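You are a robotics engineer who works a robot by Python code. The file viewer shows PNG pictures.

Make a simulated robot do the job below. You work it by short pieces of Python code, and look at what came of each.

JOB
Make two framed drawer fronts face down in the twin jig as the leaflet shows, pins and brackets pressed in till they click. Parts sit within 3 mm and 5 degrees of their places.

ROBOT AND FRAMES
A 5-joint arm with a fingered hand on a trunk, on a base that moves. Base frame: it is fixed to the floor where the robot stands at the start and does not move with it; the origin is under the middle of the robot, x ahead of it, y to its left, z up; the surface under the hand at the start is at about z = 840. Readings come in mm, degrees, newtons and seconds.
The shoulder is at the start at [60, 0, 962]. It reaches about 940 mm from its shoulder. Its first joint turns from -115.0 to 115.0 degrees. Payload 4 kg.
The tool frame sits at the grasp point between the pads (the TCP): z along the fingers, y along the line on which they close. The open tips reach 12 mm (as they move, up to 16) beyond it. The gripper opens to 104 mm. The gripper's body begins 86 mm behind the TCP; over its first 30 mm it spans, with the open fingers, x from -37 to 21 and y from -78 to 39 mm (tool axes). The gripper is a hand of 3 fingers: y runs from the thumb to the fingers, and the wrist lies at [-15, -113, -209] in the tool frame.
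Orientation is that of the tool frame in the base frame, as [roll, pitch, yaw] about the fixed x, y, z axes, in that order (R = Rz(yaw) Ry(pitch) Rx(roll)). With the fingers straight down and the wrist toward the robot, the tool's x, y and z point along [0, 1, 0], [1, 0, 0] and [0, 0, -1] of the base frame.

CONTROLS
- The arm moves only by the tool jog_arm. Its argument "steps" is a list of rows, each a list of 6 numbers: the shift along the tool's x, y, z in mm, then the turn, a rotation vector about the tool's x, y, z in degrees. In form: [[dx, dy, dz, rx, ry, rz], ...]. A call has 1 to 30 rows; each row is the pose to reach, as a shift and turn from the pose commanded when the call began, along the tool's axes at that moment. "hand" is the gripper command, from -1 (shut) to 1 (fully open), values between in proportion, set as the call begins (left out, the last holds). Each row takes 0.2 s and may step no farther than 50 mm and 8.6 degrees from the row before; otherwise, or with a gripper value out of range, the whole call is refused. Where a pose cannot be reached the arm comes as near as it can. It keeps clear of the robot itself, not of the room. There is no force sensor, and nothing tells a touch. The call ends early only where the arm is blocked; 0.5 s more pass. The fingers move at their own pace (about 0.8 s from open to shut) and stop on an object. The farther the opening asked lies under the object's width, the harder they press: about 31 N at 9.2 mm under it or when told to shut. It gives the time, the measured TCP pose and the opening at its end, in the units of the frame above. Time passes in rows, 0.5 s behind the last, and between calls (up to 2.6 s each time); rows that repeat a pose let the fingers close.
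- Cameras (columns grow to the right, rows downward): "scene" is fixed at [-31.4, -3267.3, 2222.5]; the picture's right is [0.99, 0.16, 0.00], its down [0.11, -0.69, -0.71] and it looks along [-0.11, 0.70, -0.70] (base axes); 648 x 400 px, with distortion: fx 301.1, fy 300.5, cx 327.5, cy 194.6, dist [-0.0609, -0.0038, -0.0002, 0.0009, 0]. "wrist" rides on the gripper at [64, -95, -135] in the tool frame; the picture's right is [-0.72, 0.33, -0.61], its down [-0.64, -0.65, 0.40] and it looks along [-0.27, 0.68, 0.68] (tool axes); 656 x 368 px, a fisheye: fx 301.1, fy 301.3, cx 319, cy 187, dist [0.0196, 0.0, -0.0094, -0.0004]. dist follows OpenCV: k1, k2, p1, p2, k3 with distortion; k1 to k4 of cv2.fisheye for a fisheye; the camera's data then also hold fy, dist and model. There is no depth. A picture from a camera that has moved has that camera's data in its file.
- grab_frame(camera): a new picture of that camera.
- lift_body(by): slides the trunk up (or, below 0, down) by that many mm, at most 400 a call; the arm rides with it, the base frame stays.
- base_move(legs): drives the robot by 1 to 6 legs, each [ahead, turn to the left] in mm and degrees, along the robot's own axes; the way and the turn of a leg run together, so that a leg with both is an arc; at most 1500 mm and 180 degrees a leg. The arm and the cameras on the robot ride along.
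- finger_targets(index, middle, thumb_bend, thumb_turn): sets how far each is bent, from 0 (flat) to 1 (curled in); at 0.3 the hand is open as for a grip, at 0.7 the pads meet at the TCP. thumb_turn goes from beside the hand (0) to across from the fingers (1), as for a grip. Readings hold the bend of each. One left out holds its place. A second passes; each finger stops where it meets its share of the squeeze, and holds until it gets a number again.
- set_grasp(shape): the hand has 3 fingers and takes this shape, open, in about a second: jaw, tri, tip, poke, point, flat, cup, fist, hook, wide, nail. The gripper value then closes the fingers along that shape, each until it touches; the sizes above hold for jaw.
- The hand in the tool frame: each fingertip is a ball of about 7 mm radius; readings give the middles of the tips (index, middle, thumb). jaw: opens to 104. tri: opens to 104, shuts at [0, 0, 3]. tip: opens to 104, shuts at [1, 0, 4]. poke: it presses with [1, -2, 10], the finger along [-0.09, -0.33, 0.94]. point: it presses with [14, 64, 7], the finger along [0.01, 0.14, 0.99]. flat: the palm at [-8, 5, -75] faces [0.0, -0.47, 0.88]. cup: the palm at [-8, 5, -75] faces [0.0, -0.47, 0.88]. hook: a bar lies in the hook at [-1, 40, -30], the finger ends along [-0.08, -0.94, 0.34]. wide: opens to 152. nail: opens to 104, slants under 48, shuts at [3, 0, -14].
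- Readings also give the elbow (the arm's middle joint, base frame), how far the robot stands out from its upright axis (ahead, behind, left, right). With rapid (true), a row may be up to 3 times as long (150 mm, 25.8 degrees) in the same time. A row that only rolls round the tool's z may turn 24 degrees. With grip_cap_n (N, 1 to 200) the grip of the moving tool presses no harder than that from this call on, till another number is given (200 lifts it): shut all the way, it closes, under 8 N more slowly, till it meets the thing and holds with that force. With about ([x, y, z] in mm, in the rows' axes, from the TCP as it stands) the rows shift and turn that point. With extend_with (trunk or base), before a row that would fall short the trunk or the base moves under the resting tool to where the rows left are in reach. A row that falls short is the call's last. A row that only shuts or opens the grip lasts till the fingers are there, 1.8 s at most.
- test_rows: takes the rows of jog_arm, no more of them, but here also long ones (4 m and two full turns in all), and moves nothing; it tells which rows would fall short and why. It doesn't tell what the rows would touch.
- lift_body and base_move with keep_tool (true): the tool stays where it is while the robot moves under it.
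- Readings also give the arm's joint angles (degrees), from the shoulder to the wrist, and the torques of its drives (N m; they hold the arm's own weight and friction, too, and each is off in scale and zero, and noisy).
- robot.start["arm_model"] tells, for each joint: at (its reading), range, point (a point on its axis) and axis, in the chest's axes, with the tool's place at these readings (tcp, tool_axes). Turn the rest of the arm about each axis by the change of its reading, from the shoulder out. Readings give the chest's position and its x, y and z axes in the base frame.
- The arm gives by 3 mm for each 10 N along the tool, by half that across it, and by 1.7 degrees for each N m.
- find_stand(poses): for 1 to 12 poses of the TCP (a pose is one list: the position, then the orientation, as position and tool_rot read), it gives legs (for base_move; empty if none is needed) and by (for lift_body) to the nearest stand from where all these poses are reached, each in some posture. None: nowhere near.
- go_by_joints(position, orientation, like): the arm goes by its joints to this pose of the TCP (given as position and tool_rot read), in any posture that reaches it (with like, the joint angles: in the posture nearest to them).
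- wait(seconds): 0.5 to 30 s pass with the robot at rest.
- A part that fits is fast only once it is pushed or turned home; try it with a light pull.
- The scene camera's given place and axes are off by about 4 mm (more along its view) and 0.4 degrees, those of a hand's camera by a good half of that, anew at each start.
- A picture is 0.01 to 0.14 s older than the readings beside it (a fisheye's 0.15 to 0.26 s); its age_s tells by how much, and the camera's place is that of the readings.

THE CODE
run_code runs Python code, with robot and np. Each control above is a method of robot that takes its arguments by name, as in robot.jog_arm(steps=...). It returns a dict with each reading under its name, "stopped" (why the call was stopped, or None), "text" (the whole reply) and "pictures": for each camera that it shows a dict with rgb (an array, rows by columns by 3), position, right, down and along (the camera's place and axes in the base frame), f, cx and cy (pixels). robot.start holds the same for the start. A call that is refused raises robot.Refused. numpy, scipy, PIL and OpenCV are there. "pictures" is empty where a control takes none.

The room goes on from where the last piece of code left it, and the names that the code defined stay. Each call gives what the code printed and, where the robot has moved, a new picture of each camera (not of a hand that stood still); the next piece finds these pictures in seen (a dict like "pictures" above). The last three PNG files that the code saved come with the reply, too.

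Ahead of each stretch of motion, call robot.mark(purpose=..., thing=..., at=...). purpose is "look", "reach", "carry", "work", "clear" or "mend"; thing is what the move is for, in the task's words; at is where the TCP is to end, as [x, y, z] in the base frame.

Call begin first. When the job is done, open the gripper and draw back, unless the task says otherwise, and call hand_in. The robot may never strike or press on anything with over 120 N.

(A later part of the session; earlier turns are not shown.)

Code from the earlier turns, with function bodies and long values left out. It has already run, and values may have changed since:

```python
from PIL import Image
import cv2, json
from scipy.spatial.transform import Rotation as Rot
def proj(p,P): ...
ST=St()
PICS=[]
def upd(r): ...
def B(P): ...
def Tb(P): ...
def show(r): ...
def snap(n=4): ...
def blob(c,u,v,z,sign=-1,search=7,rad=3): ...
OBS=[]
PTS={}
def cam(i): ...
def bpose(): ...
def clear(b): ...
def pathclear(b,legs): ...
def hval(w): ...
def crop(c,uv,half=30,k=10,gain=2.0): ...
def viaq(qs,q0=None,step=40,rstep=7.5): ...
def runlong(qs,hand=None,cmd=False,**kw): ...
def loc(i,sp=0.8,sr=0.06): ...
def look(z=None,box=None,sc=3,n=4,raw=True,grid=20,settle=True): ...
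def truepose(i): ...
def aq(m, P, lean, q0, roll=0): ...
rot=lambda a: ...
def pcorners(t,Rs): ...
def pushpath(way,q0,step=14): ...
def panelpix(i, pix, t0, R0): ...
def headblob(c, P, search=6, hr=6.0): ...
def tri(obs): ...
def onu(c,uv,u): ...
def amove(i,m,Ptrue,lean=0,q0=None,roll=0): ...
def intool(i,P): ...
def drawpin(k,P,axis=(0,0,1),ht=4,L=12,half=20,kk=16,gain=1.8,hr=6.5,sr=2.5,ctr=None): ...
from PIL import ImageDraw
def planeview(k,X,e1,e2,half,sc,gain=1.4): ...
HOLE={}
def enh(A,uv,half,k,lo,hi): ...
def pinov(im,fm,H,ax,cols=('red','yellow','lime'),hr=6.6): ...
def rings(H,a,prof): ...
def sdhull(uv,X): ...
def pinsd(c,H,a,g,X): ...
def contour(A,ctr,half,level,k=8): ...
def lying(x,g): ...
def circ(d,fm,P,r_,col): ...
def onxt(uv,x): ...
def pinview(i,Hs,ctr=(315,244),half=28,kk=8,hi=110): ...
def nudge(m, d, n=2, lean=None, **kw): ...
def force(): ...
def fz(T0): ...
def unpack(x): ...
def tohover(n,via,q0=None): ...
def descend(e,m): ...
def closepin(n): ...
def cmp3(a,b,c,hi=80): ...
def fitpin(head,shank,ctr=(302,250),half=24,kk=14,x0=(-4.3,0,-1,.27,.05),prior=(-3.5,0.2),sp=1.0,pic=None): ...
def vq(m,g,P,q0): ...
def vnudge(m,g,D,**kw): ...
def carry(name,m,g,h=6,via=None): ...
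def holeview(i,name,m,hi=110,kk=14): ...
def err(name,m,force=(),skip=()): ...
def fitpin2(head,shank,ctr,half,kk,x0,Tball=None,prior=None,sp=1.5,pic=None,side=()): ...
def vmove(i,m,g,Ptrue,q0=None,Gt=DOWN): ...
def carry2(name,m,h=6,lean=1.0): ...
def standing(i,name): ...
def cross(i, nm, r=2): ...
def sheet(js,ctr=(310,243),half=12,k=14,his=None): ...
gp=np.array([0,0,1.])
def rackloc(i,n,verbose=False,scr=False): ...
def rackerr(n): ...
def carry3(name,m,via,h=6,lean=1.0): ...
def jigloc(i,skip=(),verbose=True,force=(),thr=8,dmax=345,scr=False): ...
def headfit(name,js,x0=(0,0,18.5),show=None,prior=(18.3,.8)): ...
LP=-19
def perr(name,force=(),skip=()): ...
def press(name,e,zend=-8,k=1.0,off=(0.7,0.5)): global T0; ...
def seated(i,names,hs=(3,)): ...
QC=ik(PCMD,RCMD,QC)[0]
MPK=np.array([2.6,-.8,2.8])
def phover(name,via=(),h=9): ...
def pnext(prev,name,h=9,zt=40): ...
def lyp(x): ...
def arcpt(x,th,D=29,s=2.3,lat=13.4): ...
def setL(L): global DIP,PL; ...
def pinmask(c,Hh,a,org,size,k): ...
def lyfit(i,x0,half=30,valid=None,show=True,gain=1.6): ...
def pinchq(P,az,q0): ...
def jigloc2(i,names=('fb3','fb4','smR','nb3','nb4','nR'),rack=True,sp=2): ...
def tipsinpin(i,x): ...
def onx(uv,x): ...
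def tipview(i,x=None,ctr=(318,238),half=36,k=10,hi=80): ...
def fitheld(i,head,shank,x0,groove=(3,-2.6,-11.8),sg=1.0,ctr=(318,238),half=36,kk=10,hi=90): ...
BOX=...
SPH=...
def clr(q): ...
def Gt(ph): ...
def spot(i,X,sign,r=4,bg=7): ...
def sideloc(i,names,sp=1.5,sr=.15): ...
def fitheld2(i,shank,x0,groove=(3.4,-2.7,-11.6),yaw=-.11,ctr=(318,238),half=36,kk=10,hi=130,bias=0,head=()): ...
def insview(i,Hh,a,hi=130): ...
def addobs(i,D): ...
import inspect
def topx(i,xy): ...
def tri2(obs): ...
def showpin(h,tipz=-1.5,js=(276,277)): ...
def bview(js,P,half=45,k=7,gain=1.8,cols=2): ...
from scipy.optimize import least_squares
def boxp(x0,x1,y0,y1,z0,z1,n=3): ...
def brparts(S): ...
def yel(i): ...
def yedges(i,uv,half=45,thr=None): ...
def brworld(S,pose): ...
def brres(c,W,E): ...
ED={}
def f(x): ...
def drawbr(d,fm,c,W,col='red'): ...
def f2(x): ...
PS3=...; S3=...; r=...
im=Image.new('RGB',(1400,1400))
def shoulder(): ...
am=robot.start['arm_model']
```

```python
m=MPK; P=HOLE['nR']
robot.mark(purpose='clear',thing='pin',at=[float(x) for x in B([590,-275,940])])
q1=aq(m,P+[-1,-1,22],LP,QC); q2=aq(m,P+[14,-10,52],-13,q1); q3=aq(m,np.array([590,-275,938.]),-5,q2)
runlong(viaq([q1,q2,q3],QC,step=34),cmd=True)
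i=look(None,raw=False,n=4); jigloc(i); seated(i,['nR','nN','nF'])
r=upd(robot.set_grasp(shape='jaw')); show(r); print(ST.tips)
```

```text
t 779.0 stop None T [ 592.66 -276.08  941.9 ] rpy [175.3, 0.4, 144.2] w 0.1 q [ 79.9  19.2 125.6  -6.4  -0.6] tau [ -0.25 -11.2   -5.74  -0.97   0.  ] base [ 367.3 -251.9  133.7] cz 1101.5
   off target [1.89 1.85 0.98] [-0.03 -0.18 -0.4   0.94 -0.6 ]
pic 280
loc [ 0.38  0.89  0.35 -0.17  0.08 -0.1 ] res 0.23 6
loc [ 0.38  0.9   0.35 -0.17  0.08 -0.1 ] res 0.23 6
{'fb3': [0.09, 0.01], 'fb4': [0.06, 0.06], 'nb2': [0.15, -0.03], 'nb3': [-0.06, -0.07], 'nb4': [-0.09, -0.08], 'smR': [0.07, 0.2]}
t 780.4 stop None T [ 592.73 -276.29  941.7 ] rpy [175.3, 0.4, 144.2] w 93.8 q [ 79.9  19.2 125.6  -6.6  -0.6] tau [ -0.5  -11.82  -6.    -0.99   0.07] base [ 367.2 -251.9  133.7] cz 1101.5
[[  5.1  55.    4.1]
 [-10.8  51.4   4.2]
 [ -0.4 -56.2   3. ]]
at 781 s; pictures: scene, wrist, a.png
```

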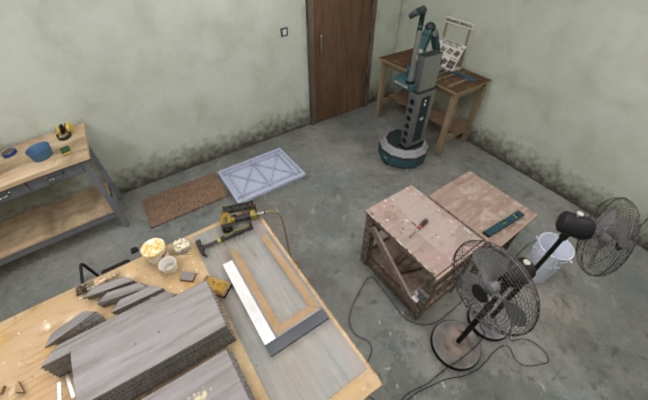

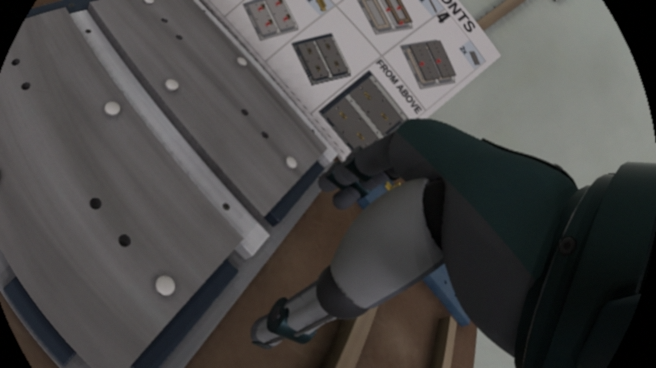

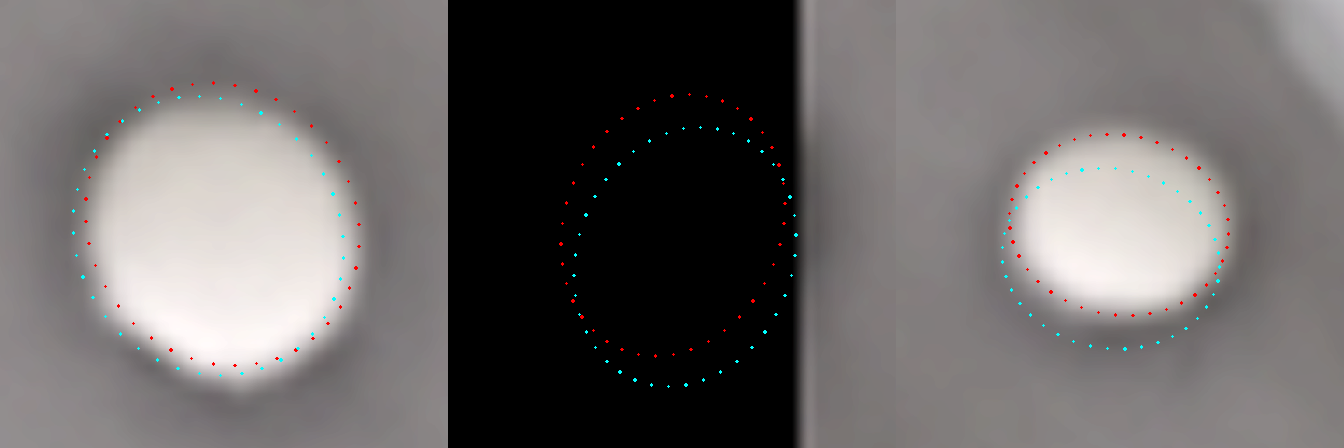

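```python
MB=np.array([-0.7,-0.6,3.6]); LB=-3.0
BR=[np.array([869.4,-379.7-70*k,858.5]) for k in range(4)]
P=BR[0]+[0,0,12+21]
robot.mark(purpose='reach',thing='bracket',at=[float(x) for x in B(BR[0]+[0,0,12])])
q1=aq(MB,np.array([760,-360,935.]),-4,QC); q2=aq(MB,P+[-6,0,16],LB,q1); q3=aq(MB,P,LB,q2); print(q3)
runlong(viaq([q1,q2,q3],QC,step=40),hand=hval(22),cmd=True)
i=look(None,raw=True,n=4); print(ST.tips)
```

```text
[90.94 63.15 53.1  23.75  0.  ]
t 783.0 stop None T [ 872.46 -375.29  896.9 ] rpy [177.1, 0.1, 133.2] w 20.7 q [90.7 63.7 51.9 24.6 -0.2] tau [ -0.63 -21.44  -8.32  -0.91   0.08] base [ 367.3 -251.9  133.7] cz 1101.5
   off target [1.73 3.08 0.19] [-0.24  0.55 -1.2   0.85 -0.2 ]
pic 281
[[  6.2  18.2   4. ]
 [-11.6  18.    4. ]
 [  0.4 -19.7   3.6]]
at 783 s; pictures: scene, wrist, a.png
```

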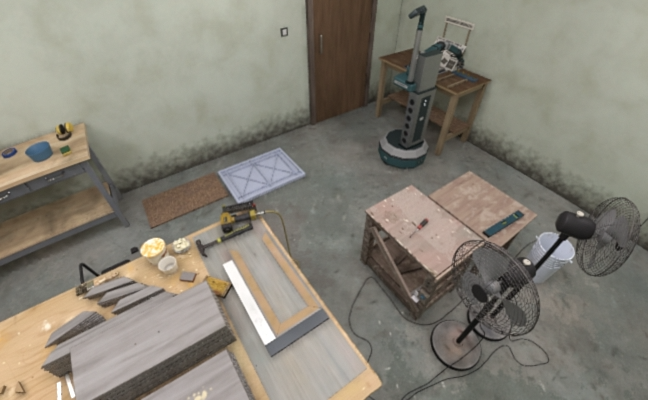

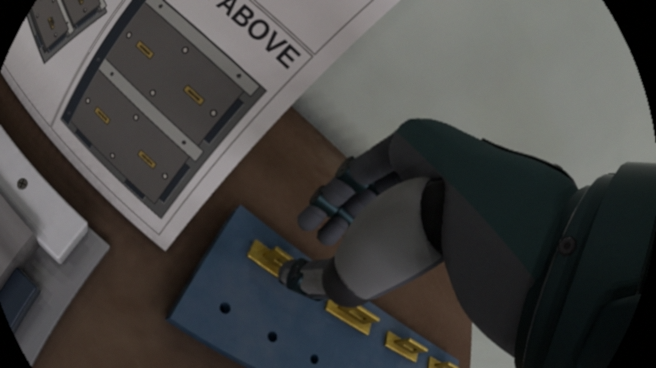

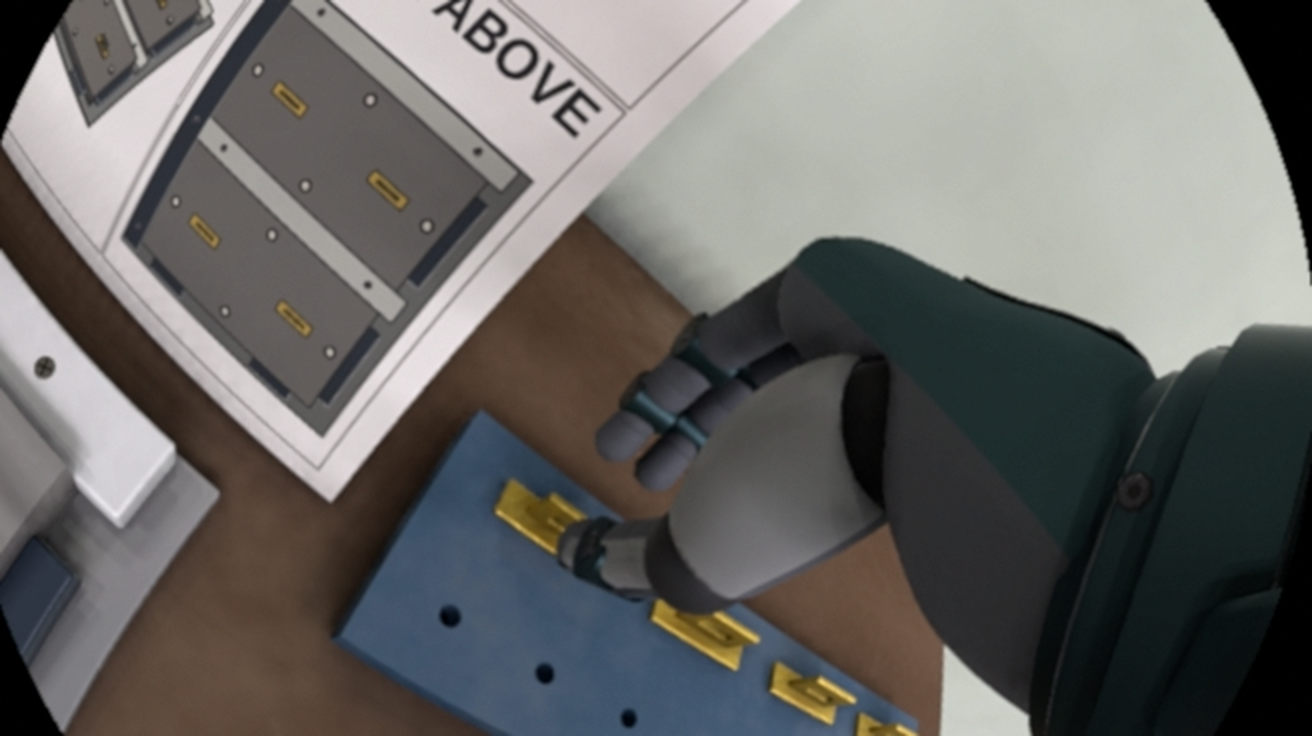

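```python
def rloc(i,scr=True,sp=2,skip=()):
    for it in range(2):
        c=cam(i); OBS[:]=[o for o in OBS if not(o[0]==i)]; out={}
        for n in ['rh%d'%k for k in range(8)]+(['rsfR'] if scr else []):
            P=Tb(PTS[n]); uv=proj(c,B(P))
            if n in skip or not(8<uv[0]<648 and 8<uv[1]<361): continue
            b=blob(c,P[0],P[1],P[2],-1,4 if it==0 else 2,3)
            if b is not None and b[2]>12 and np.isfinite(b[0]).all(): OBS.append((i,n,b[0],None)); out[n]=(b[1]-P[:2]).round(2).tolist()
        loc(i,sp,.15)
    print(out)
rloc(281)
p,R=truepose(281); print(Tb(p+R@MB)-BR[0], Tb(R.T).T)
def showbr(i,ks,half=40,k=8):
    c=cam(i); W=int(2*half*k); im=Image.new('RGB',(W*len(ks),W))
    for n,b in enumerate(ks):
        t,fm=crop(c,proj(c,B(BR[b]+[0,0,9])),half,k,1.8); d=ImageDraw.Draw(t)
        drawbr(d,fm,c,brworld(S3,np.r_[BR[b],0,0,0])); im.paste(t,(W*n,0))
    im.save('a.png')
showbr(281,[0,1,2],32,8)
```

```text
loc [ 0.79  0.6   1.81  0.03 -0.01 -0.26] res 0.2 4
loc [ 0.8   0.6   1.8   0.03 -0.01 -0.26] res 0.2 4
{'rh0': [-0.06, 0.01], 'rh1': [-0.03, -0.05], 'rh2': [0.12, 0.05], 'rsfR': [-0.01, 0.0]}
[ 1.45  2.8  35.55] [[ 0.02  1.    0.05]
 [ 1.   -0.02 -0.  ]
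 [-0.    0.05 -1.  ]]
at 783 s; pictures: a.png
```

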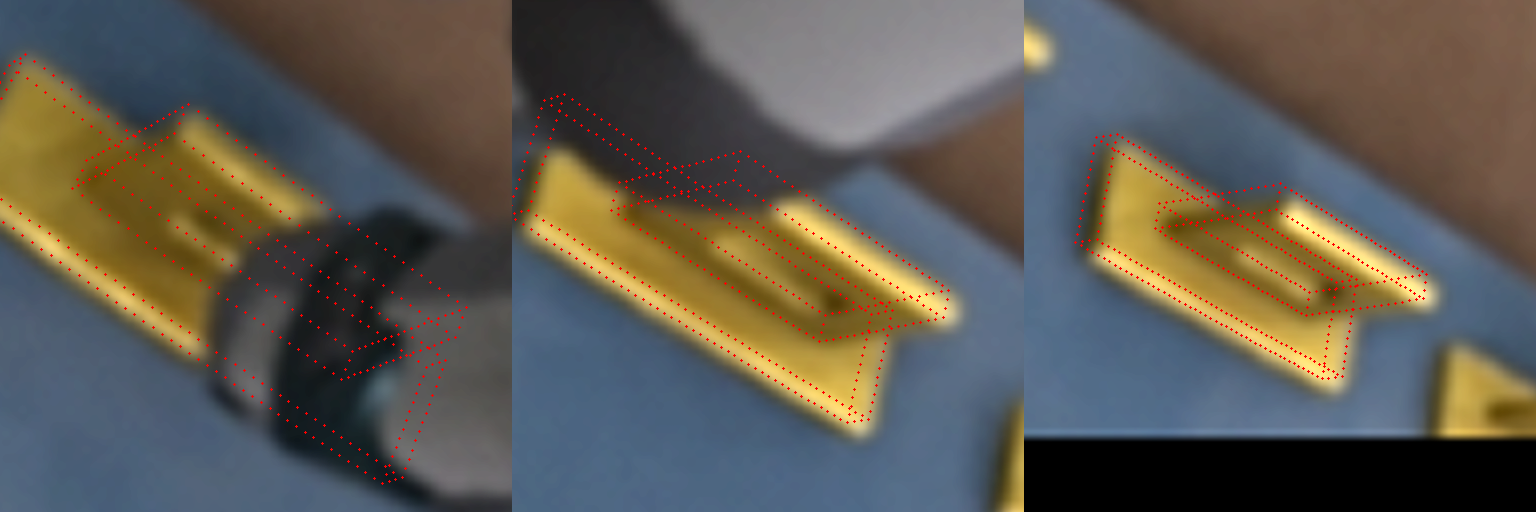

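```python
def keepblue(i,E,W):
    c=cam(i); A=cv2.GaussianBlur(PICS[i]['rgb'].astype(np.float32),(0,0),.7); Y=yel(i); Y=cv2.GaussianBlur(Y,(0,0),1)
    gy,gx=np.gradient(Y); keep=[]
    for x in E:
        a,b=int(round(x[0])),int(round(x[1]))
        if not(5<a<650 and 5<b<363): keep.append(False); continue
        n=-np.array([gx[b,a],gy[b,a]]); n/=np.linalg.norm(n)+1e-9; o=np.round(x+3.5*n).astype(int); px=A[o[1],o[0]]
        keep.append(px[2]>px[0]*1.35)
    return E[np.array(keep)]
for b in (0,1,2): ED[(b,281)]=keepblue(281,yedges(281,proj(cam(281),B(BR[b]+[0,(10 if b==0 else 0),4]))),None); print(len(ED[(b,281)]))
def f(x):
    S=np.r_[x[:3],3,x[3],x[4],0]; out=[]
    for (b,j),E in ED.items():
        ps=np.r_[x[6+3*b:8+3*b],x[5],0,0,x[8+3*b]]; out.append(brres(cam(j),brworld(S,ps),E)*(1.6 if j==281 else 1))
    return np.concatenate(out+[x[8::3]/1.0])
r=least_squares(f,np.r_[13,48,3,30,19,858.5,PS3.ravel()],loss='cauchy',f_scale=.5); print(r.x[:6],r.x[6:].reshape(4,3),r.cost)
S4=np.r_[r.x[:3],3,r.x[3],r.x[4],0]; PS4=r.x[6:].reshape(4,3); Z4=r.x[5]
im=Image.new('RGB',(1536,1024))
for n,(b,j) in enumerate([(0,281),(1,281),(2,281),(0,180),(1,184),(1,258)]):
    c=cam(j); hf=40 if j!=258 else 20; t,fm=crop(c,proj(c,B([PS4[b,0],PS4[b,1],866])),hf,512/2/hf,1.8); d=ImageDraw.Draw(t)
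    drawbr(d,fm,c,brworld(S4,np.r_[PS4[b,:2],Z4,0,0,PS4[b,2]])); im.paste(t,(512*(n%3),512*(n//3)))
im.save('a.png')
```

```text
83
88
104
[ 13.47  47.5    1.99  29.37  18.49 859.65] [[ 868.68 -379.79    0.09]
 [ 868.65 -449.7     0.14]
 [ 868.21 -519.79    0.41]
 [ 868.44 -589.54    1.89]] 129.03850760957744
at 783 s; pictures: a.png
```

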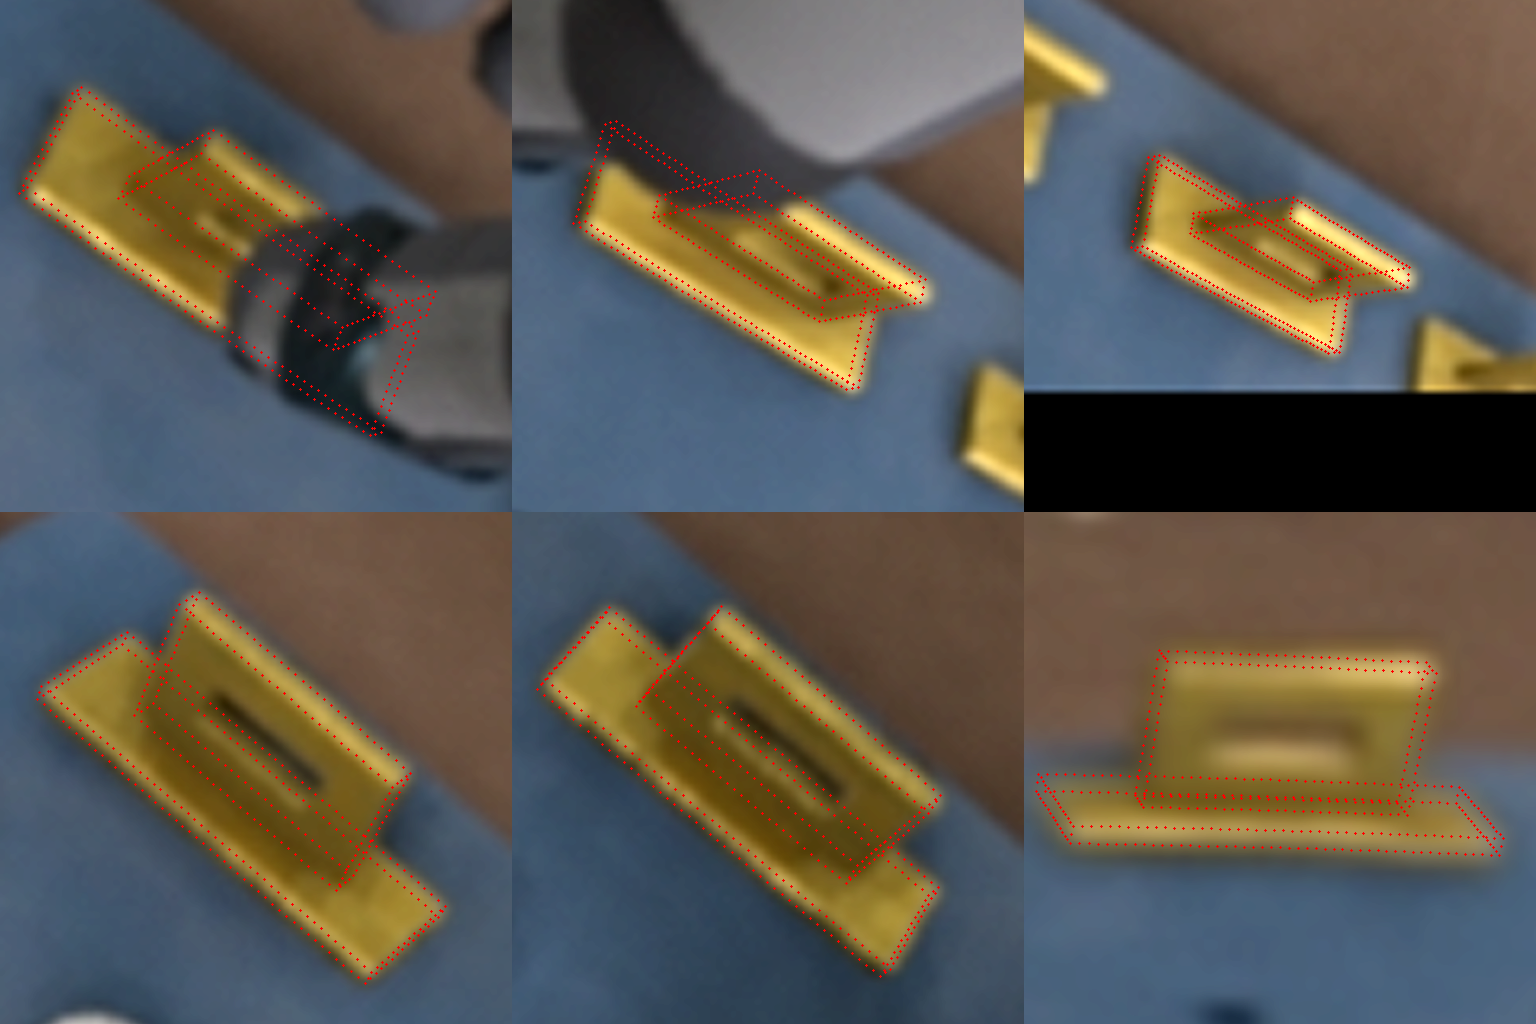

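```python
BR=[np.array([868.6,-379.75-70*k,858.7]) for k in range(4)]
SB=np.array([13.6,47.6,2.9,3,29.5,19.4,0]); S3=SB
ZG=12.0
e=Tb(p+R@MB)-(BR[0]+[0,0,ZG]); print(e)
t=np.array([.2,.45,.7,.9,1]); s=np.clip(t*2,0,1)
nudge(MB,np.c_[-e[0]*s,-e[1]*s,-e[2]*t],lean=LB)
i=look(None,raw=False,n=4); rloc(i); p,R=truepose(i); e=Tb(p+R@MB)-(BR[0]+[0,0,ZG]); print(e,[Tb(p+R@t)-BR[0] for t in ST.tips])
showbr(i,[0],50,8)
```

```text
[ 2.25  2.85 23.35]
t 784.7 stop None T [ 870.21 -379.79  873.5 ] rpy [177.2, 0.3, 133.1] w 20.7 q [90.9 65.6 52.1 22.5 -0.4] tau [ -0.45 -21.89  -7.91  -0.95   0.06] base [ 367.2 -251.9  133.7] cz 1101.5
   off target [3.01 3.1  0.58] [-0.25  0.81 -1.8   1.21 -0.4 ]
pic 282
loc [ 0.67 -0.41  0.93  0.08  0.1  -0.22] res 0.12 4
loc [ 0.67 -0.41  0.93  0.08  0.1  -0.22] res 0.12 4
{'rh0': [0.03, 0.06], 'rh1': [0.01, -0.03], 'rh2': [-0.01, -0.04], 'rsfR': [-0.03, -0.02]}
[ 1.12 -0.89  0.43] [array([20.06,  5.62, 12.95]), array([ 19.49, -12.17,  12.99]), array([-17.93,   0.6 ,  11.47])]
at 785 s; pictures: scene, wrist, a.png
```

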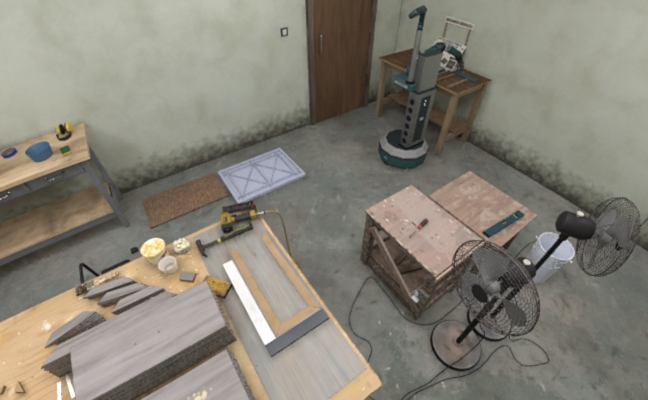

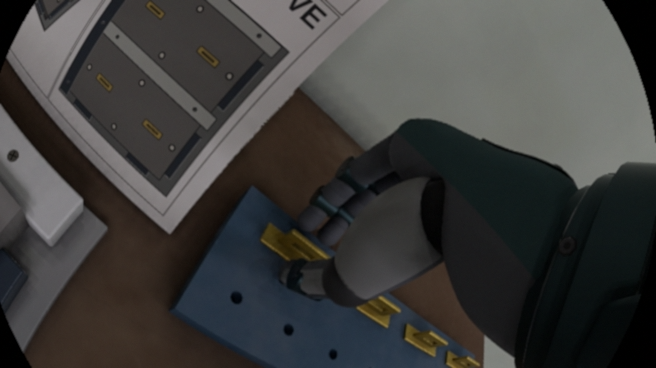

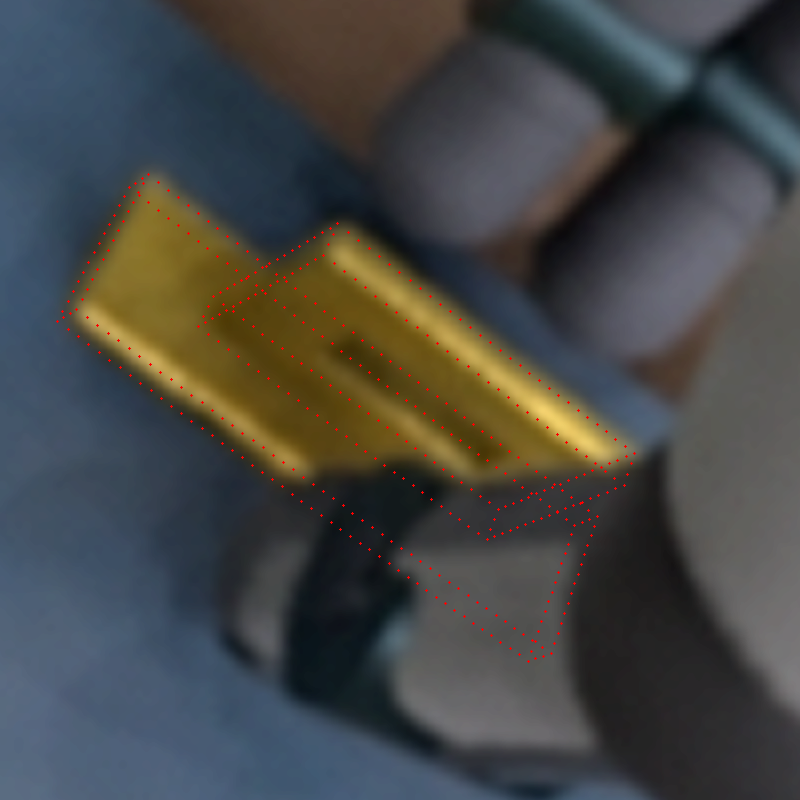

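```python
T0=ST.tau.copy()
nudge(MB,[[-1,1.3,-.5]]*2,lean=LB)
nudge(MB,[[0,0,0]]*3,lean=LB,hand=-1,grip_cap_n=22)
i=look(None,raw=False,n=4); rloc(i); p,R=truepose(i); e=Tb(p+R@MB)-(BR[0]+[0,0,ZG]); print(e,[Tb(p+R@t)-BR[0] for t in ST.tips],ST.tips,fz(T0))
showbr(i,[0],50,8)
```

```text
t 785.9 stop None T [ 868.26 -377.77  873.2 ] rpy [177.1, 0.2, 133.1] w 20.7 q [90.8 65.2 52.9 22.1 -0.4] tau [ -0.56 -21.34  -8.07  -0.98   0.07] base [ 367.2 -251.9  133.7] cz 1101.5
   off target [2.34 3.19 1.03] [-0.26  0.59 -1.45  1.08 -0.4 ]
t 787.7 stop None T [ 868.62 -377.84  872.7 ] rpy [177.1, 0.2, 133.1] w 0.2 q [90.8 65.3 52.8 22.  -0.3] tau [ -0.57 -22.23  -7.69  -0.72   0.04] base [ 367.2 -251.9  133.7] cz 1101.5
   off target [3.03 3.23 0.66] [-0.26  0.7  -1.56  0.98 -0.3 ]
pic 283
loc [ 0.15 -0.37  0.89  0.05  0.06 -0.16] res 0.08 4
loc [ 0.15 -0.37  0.89  0.05  0.06 -0.16] res 0.09 4
{'rh0': [0.01, 0.03], 'rh1': [0.06, -0.02], 'rh2': [-0.05, -0.01], 'rsfR': [-0.03, -0.01]}
[-0.03  0.09 -0.54] [array([ 5.81,  7.57, 11.83]), array([ 7.22, -9.26, 12.84]), array([-5.29,  1.79, 13.19])] [[ 6.9  5.1  3.5]
 [-9.9  6.9  2.6]
 [ 0.9 -5.8  1.6]] [ 1.1  0.3 -0.5]
at 788 s; pictures: scene, wrist, a.png
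```

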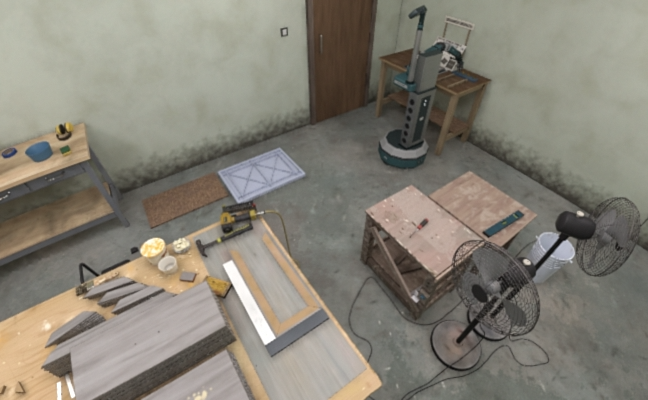

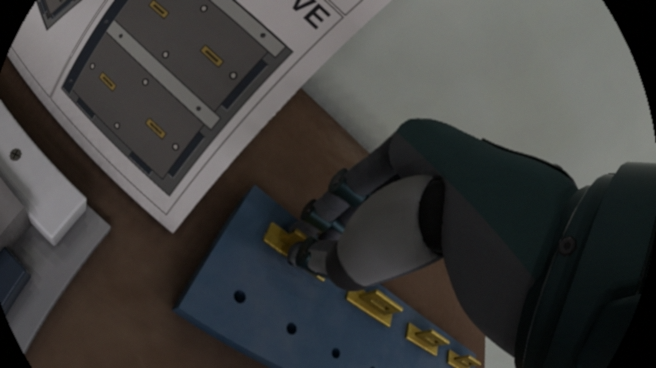

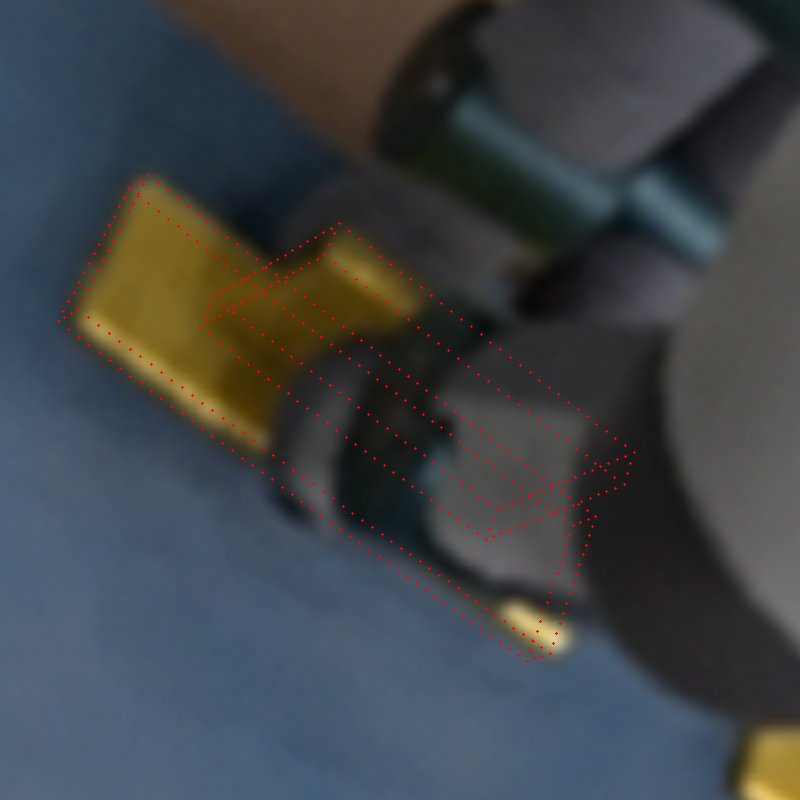

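```python
BH0=(R.T@(B(BR[0])-p), R.T@B(np.eye(3)).T)  # bracket origin and axes in the tool frame at the grip
print(BH0)
robot.mark(purpose='carry',thing='bracket',at=[float(x) for x in B((HOLE['fb3']+HOLE['fb4'])/2+[0,0,12])])
nudge(MB,[[0,0,z] for z in (3,7,12,18,26,36)],lean=LB)
i=look(None,raw=False,n=6); rloc(i); p,R=truepose(i); print(Tb(p+R@MB)-BR[0],ST.tips)
def showhand(i,H,half=50,k=8,gain=2.2,pegs=None):
    c=cam(i); p,R=truepose(i); O=p+R@H[0]; A=R@H[1]
    t,fm=crop(c,proj(c,O+A@[0,0,4]),half,k,gain); t0=t.copy(); d=ImageDraw.Draw(t)
    drawbr(d,fm,c,[P@A.T+O for P in brparts(SB)])
    if pegs:
        for y in (-16,16):
            for x in fm(proj(c,rings(O+A@[0,y,0],-A[:,2],[(pegs[0],pegs[1])]))): d.ellipse([x[0]-1,x[1]-1,x[0]+1,x[1]+1],fill='cyan')
    im=Image.new('RGB',(t.width*2,t.height)); im.paste(t0,(0,0)); im.paste(t,(t.width,0)); im.save('a.png')
showhand(i,BH0,pegs=(3.7,10))
```

```text
(array([-0.77, -1.14, 15.04]), array([[ 0.02,  1.  , -0.  ],
       [ 1.  , -0.02,  0.05],
       [ 0.05, -0.  , -1.  ]]))
t 789.8 stop None T [ 870.11 -378.02  908.3 ] rpy [177.1, 0.2, 133.1] w 0.2 q [90.8 62.1 52.8 25.2 -0.3] tau [ -0.57 -21.34  -8.41  -0.82   0.05] base [ 367.2 -251.9  133.7] cz 1101.5
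   off target [3.27 3.22 1.42] [-0.26  0.79 -1.81  1.14 -0.3 ]
pic 284
loc [ 0.9  -0.72  1.45  0.1   0.11 -0.36] res 0.14 4
loc [ 0.91 -0.72  1.46  0.1   0.11 -0.36] res 0.14 4
{'rh0': [0.03, 0.12], 'rh1': [0.02, -0.02], 'rh2': [0.0, -0.09], 'rsfR': [-0.04, -0.05]}
[ 0.2   0.45 48.03] [[ 6.9  5.1  3.5]
 [-9.9  6.9  2.6]
 [ 0.9 -5.8  1.6]]
at 790 s; pictures: scene, wrist, a.png
```

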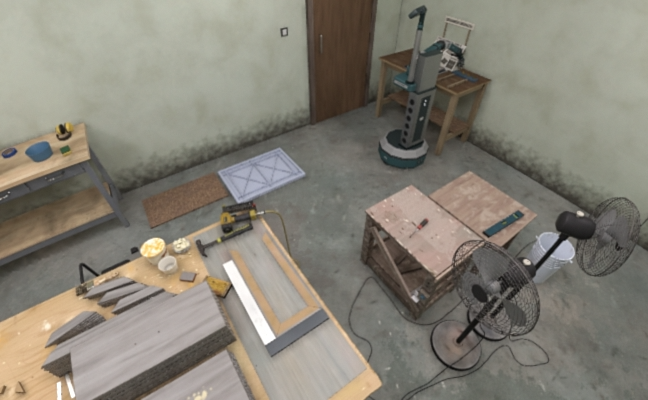

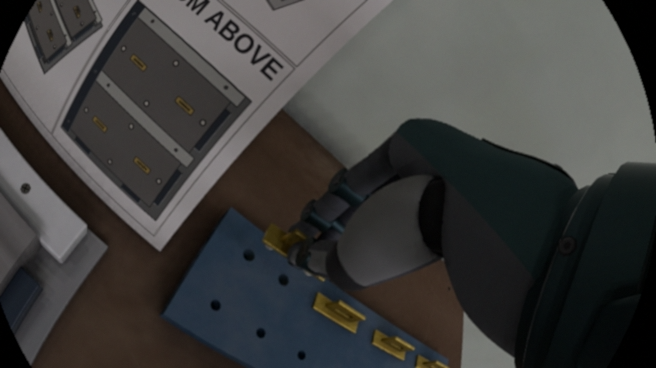

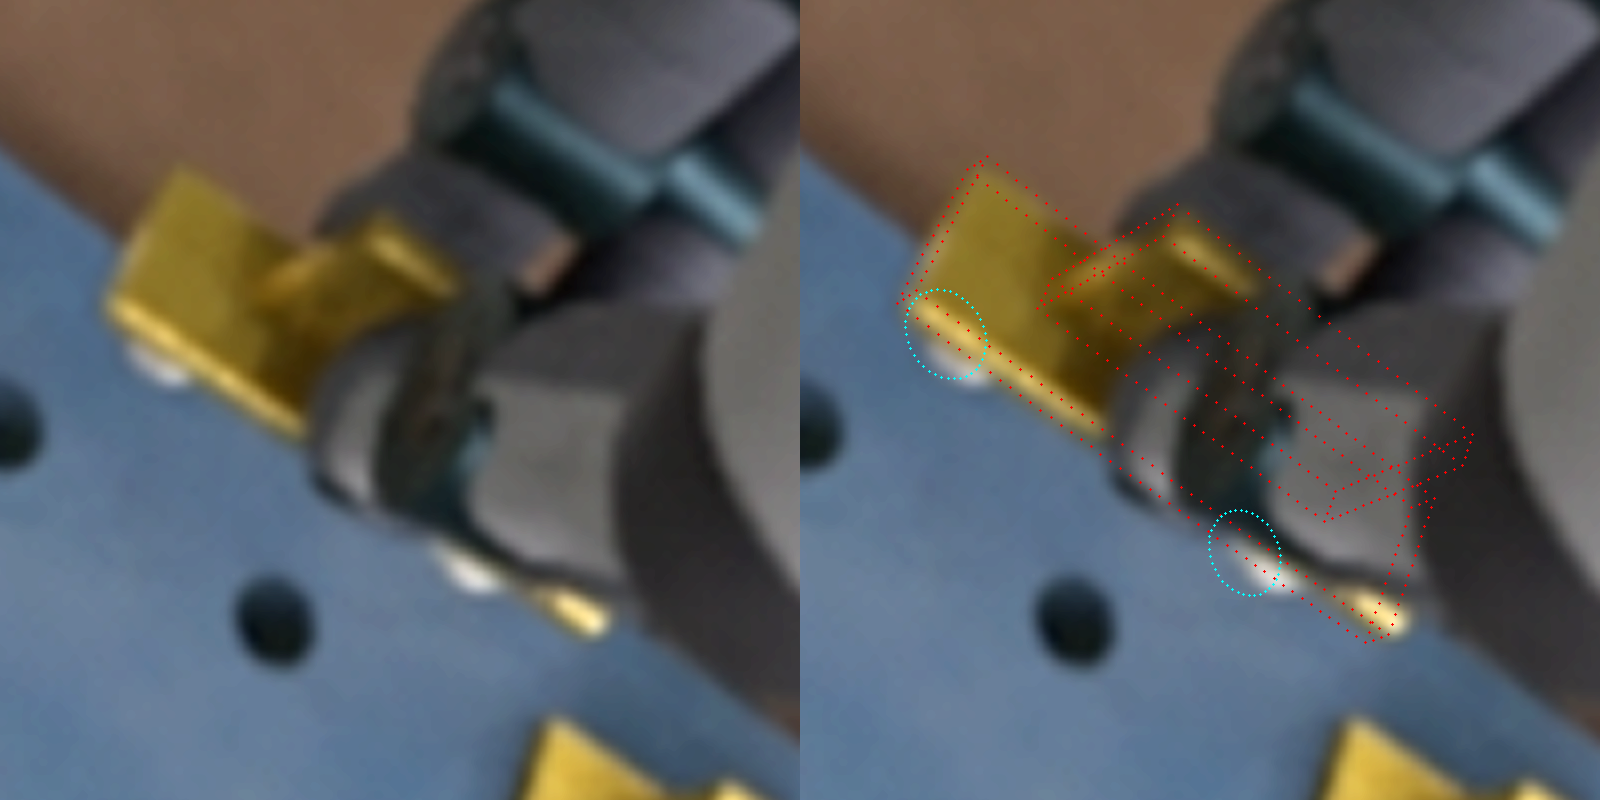

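```python
c=cam(284)
for dv in (16,-16):
    b=blob(c,BR[0][0],BR[0][1]+dv,858.5,-1,3,4); print(b[1],b[2])
A=PICS[284]['rgb']
ctr=(294,255)
def big(i,ctr=(294,255),half=40,k=20,gain=2.4):
    t,fm=crop(cam(i),ctr,half,k,gain); return t,fm
t,fm=big(284); t.crop((0,150,1600,1450)).save('a.png')
```

```text
[ 868.22 -364.08] 17.615164
[ 868.48 -396.04] 19.401184
at 790 s; pictures: a.png
```

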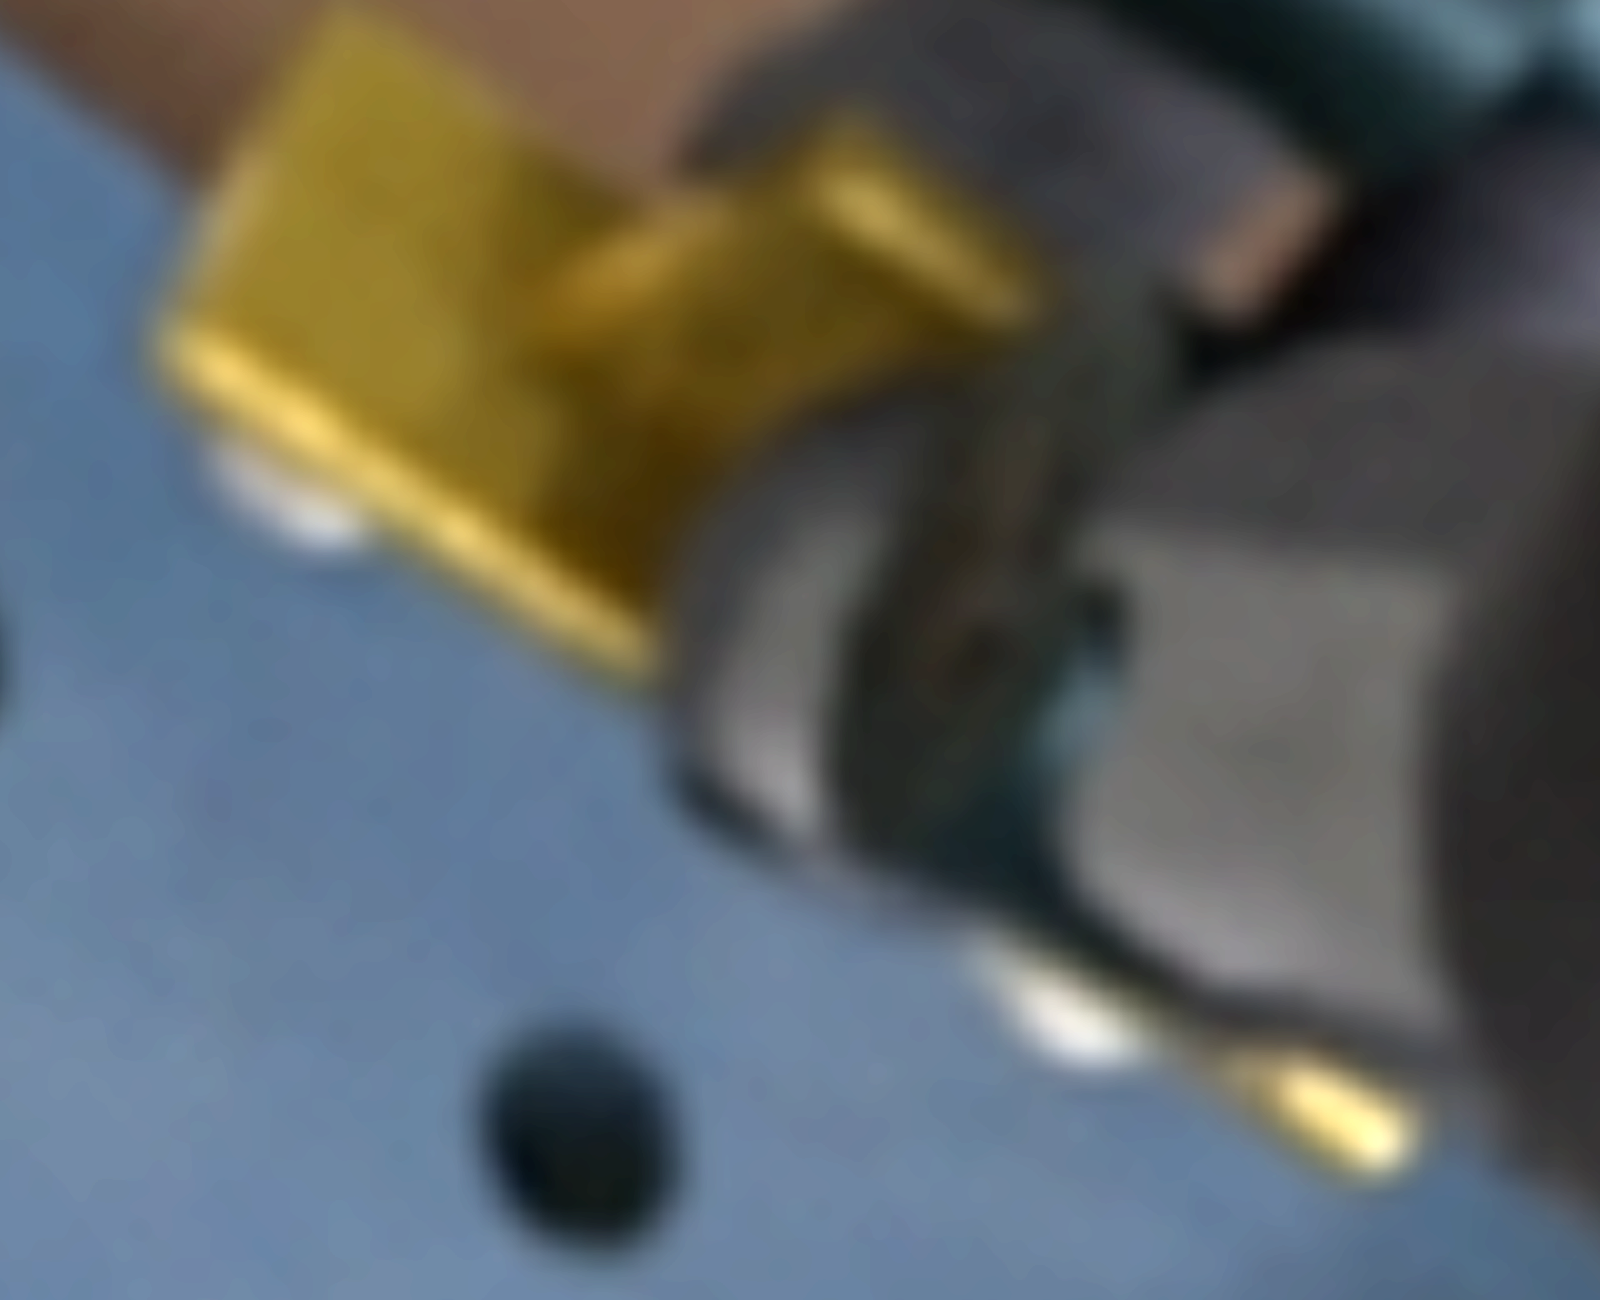

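```python
for k in range(4):
    BR[k]=np.array([868.4,-380.0-70*k,858.7])
    for s,dv in (('a',16),('b',-16)): PTS['rb%d%s'%(k,s)]=B([868.35,-380.05-70*k+dv,858.5])
def bedges(S=SB):
    W,L,t,tw,tl,H,_=S; w=W/2;l=L/2
    # (from, to, a point inside the part), bracket axes
    return [((-w,l-1.5,0),(-w,19.5,0)),((-w,12,0),(-w,8,0)),((-w,-19.5,0),(-w,-l+1.2,0)),((-w+1,l,0),(w-1.5,l,0)),((w,l-2.5,t),(w,16,t)),
            ((-w+.8,-l,t),(-w+1.8,-l,t)),((tw/2,tl/2,13),(tw/2,tl/2,H-1.5)),((tw/2,tl/2-1.5,H),(tw/2,tl/2-6,H))]
def samp(I,X): return cv2.remap(I,X[...,0].astype(np.float32),X[...,1].astype(np.float32),cv2.INTER_CUBIC)
def bfit(i,H,peg=None,sp=(1.5,1.5,.7),sr=(3,3,3),edges=None,useP=True,its=4,show=True,free_peg=False):
    c=cam(i); p,R=truepose(i); Y=cv2.GaussianBlur(yel(i),(0,0),.5); G=cv2.GaussianBlur(PICS[i]['rgb'][...,0].astype(np.float32),(0,0),.5)
    peg=PEG if peg is None else peg
    def W(x,X): 
        A=H[1]@Rot.from_rotvec(np.radians(x[3:6])).as_matrix(); piv=np.array([0,0,12.])
        O=H[0]+H[1]@(x[:3]+piv)-A@piv
        return (np.asarray(X,float)@A.T+O)@R.T+p,(O,A)
    x=np.zeros(6); pg=np.array(peg,float); s=np.arange(-3,3.01,.25)
    for it in range(its):
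        M=[]
        for a,b in (edges or bedges()):
            a=np.array(a,float);b=np.array(b,float); n=max(2,int(np.linalg.norm(a-b)/1.0)+1); X=np.linspace(a,b,n)
            uv=proj(c,W(x,X)[0]); tg=uv[-1]-uv[0]; tg/=np.linalg.norm(tg); nn=np.array([tg[1],-tg[0]])
            inn=proj(c,W(x,[[0,(a[1]+b[1])/2*.8,2 if a[2]<5 else 10]])[0])[0]
            if nn@(uv.mean(0)-inn)<0: nn=-nn
            pr=samp(Y,uv[:,None]+s[None,:,None]*nn); g=-np.gradient(pr,axis=1)*np.exp(-(s/(3 if it<2 else 2))**2/2)
            for k in range(n):
                if g[k].max()<.9: continue
                w=np.clip(g[k]-.6*g[k].max(),0,None); M.append((X[k],uv[k]+nn*(s@w/w.sum()),nn))
        PE=[]
        if useP:
            for y in (16,-16):
                ring=lambda x,pg,y=y:proj(c,W(x,rings([0,y,0],[0,0,-1],[(pg[0],pg[1]-1.5),(pg[0]-1,pg[1])]))[0])
                U=ring(x,pg); ct=U.mean(0); e0=proj(c,W(x,[[-SB[0]/2,y+8,0],[-SB[0]/2,y-8,0]])[0]); tg=(e0[1]-e0[0]); tg/=np.linalg.norm(tg); nn=np.array([-tg[1],tg[0]])
                for th in np.radians(np.arange(0,360,10)):
                    d=np.array([np.cos(th),np.sin(th)]); rr=np.arange(2,9,.1); Q=ct+rr[:,None]*d; q=Q[np.abs(sdhull(U,Q)).argmin()]
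                    if d@nn<.55: continue
                    s2=np.arange(-2.5,2.51,.25); pr=samp(G,(q+s2[:,None]*d)[None])[0]; g=-np.gradient(pr)
                    if g.max()<1.2: continue
                    w=np.clip(g-.6*g.max(),0,None); e=q+d*(s2@w/w.sum())
                    if (e-e0[0])@nn>1.0: PE.append((y,e))
        X=np.array([m[0] for m in M]); U_=np.array([m[1] for m in M]); N=np.array([m[2] for m in M])
        def f(z):
            x=z[:6]; g_=z[6:] if free_peg else pg
            out=[((proj(c,W(x,X)[0])-U_)*N).sum(1)/.5,x[:3]/sp,x[3:]/sr]
            for y in (16,-16):
                E=np.array([e for yy,e in PE if yy==y])
                if len(E): out.append(sdhull(proj(c,W(x,rings([0,y,0],[0,0,-1],[(g_[0],g_[1]-1.5),(g_[0]-1,g_[1])]))[0]),E)/.5)
            if free_peg: out.append((z[6:]-peg)/[.3,3])
            return np.concatenate(out)
        r=least_squares(f,np.r_[x,pg] if free_peg else x,loss='soft_l1'); x=r.x[:6]
        if free_peg: pg=r.x[6:]
    H2=W(x,[[0,0,0]])[1]; sd=np.sqrt(np.diag(np.linalg.inv(r.jac.T@r.jac)))
    print('shift',x[:3],'turn',x[3:],'peg',pg,'sd',sd,'n',len(M),len(PE),'rms %.2f'%np.sqrt(np.mean(r.fun**2)))
    if show:
        t,fm=crop(c,proj(c,W(x,[[0,0,2]])[0])[0],42,14,2.4); d=ImageDraw.Draw(t)
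        drawbr(d,fm,c,[W(x,P)[0] for P in brparts(SB)])
        for y in (16,-16):
            for q in fm(proj(c,W(x,rings([0,y,0],[0,0,-1],[(pg[0],pg[1]-1.5),(pg[0]-1,pg[1])]))[0])): d.ellipse([q[0]-1,q[1]-1,q[0]+1,q[1]+1],fill='cyan')
        for q in fm(np.array([m[1] for m in M]+[e for _,e in PE])): d.ellipse([q[0]-2,q[1]-2,q[0]+2,q[1]+2],fill='lime')
        t.save('a.png')
    return H2
PEG=(3.7,9.0)
p2,R2=truepose(282); H282=(R2.T@(B(BR[0])-p2),R2.T@B(np.eye(3)).T)
_=bfit(282,H282,useP=False,edges=[e for k,e in enumerate(bedges()) if k not in (2,5)],show=False)
p2,R2=truepose(283); BH0=(R2.T@(B(BR[0])-p2),R2.T@B(np.eye(3)).T)
_=bfit(283,BH0,useP=False,show=False)
_=bfit(284,BH0,useP=False,show=False)
BH=bfit(284,BH0,free_peg=True)
```

```text
shift [ 1.12 -0.29 -0.41] turn [ 0.41 -0.45  1.18] peg [3.7 9. ] sd [0.56 0.26 0.76 0.86 0.81 1.07] n 36 0 rms 0.43
shift [ 0.46 -0.33  0.16] turn [ 0.27 -2.5   2.08] peg [3.7 9. ] sd [0.39 0.2  0.53 0.62 0.61 0.5 ] n 42 0 rms 0.39
shift [ 0.5  -0.18 -0.02] turn [-0.26 -0.48  2.41] peg [3.7 9. ] sd [0.38 0.2  0.52 0.62 0.63 0.5 ] n 42 0 rms 0.41
shift [ 0.52 -0.23 -0.08] turn [-0.5  -0.16  1.95] peg [4.12 9.11] sd [0.37 0.19 0.51 0.58 0.63 0.43 0.3  0.52] n 42 21 rms 0.44
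at 790 s; pictures: a.png
```

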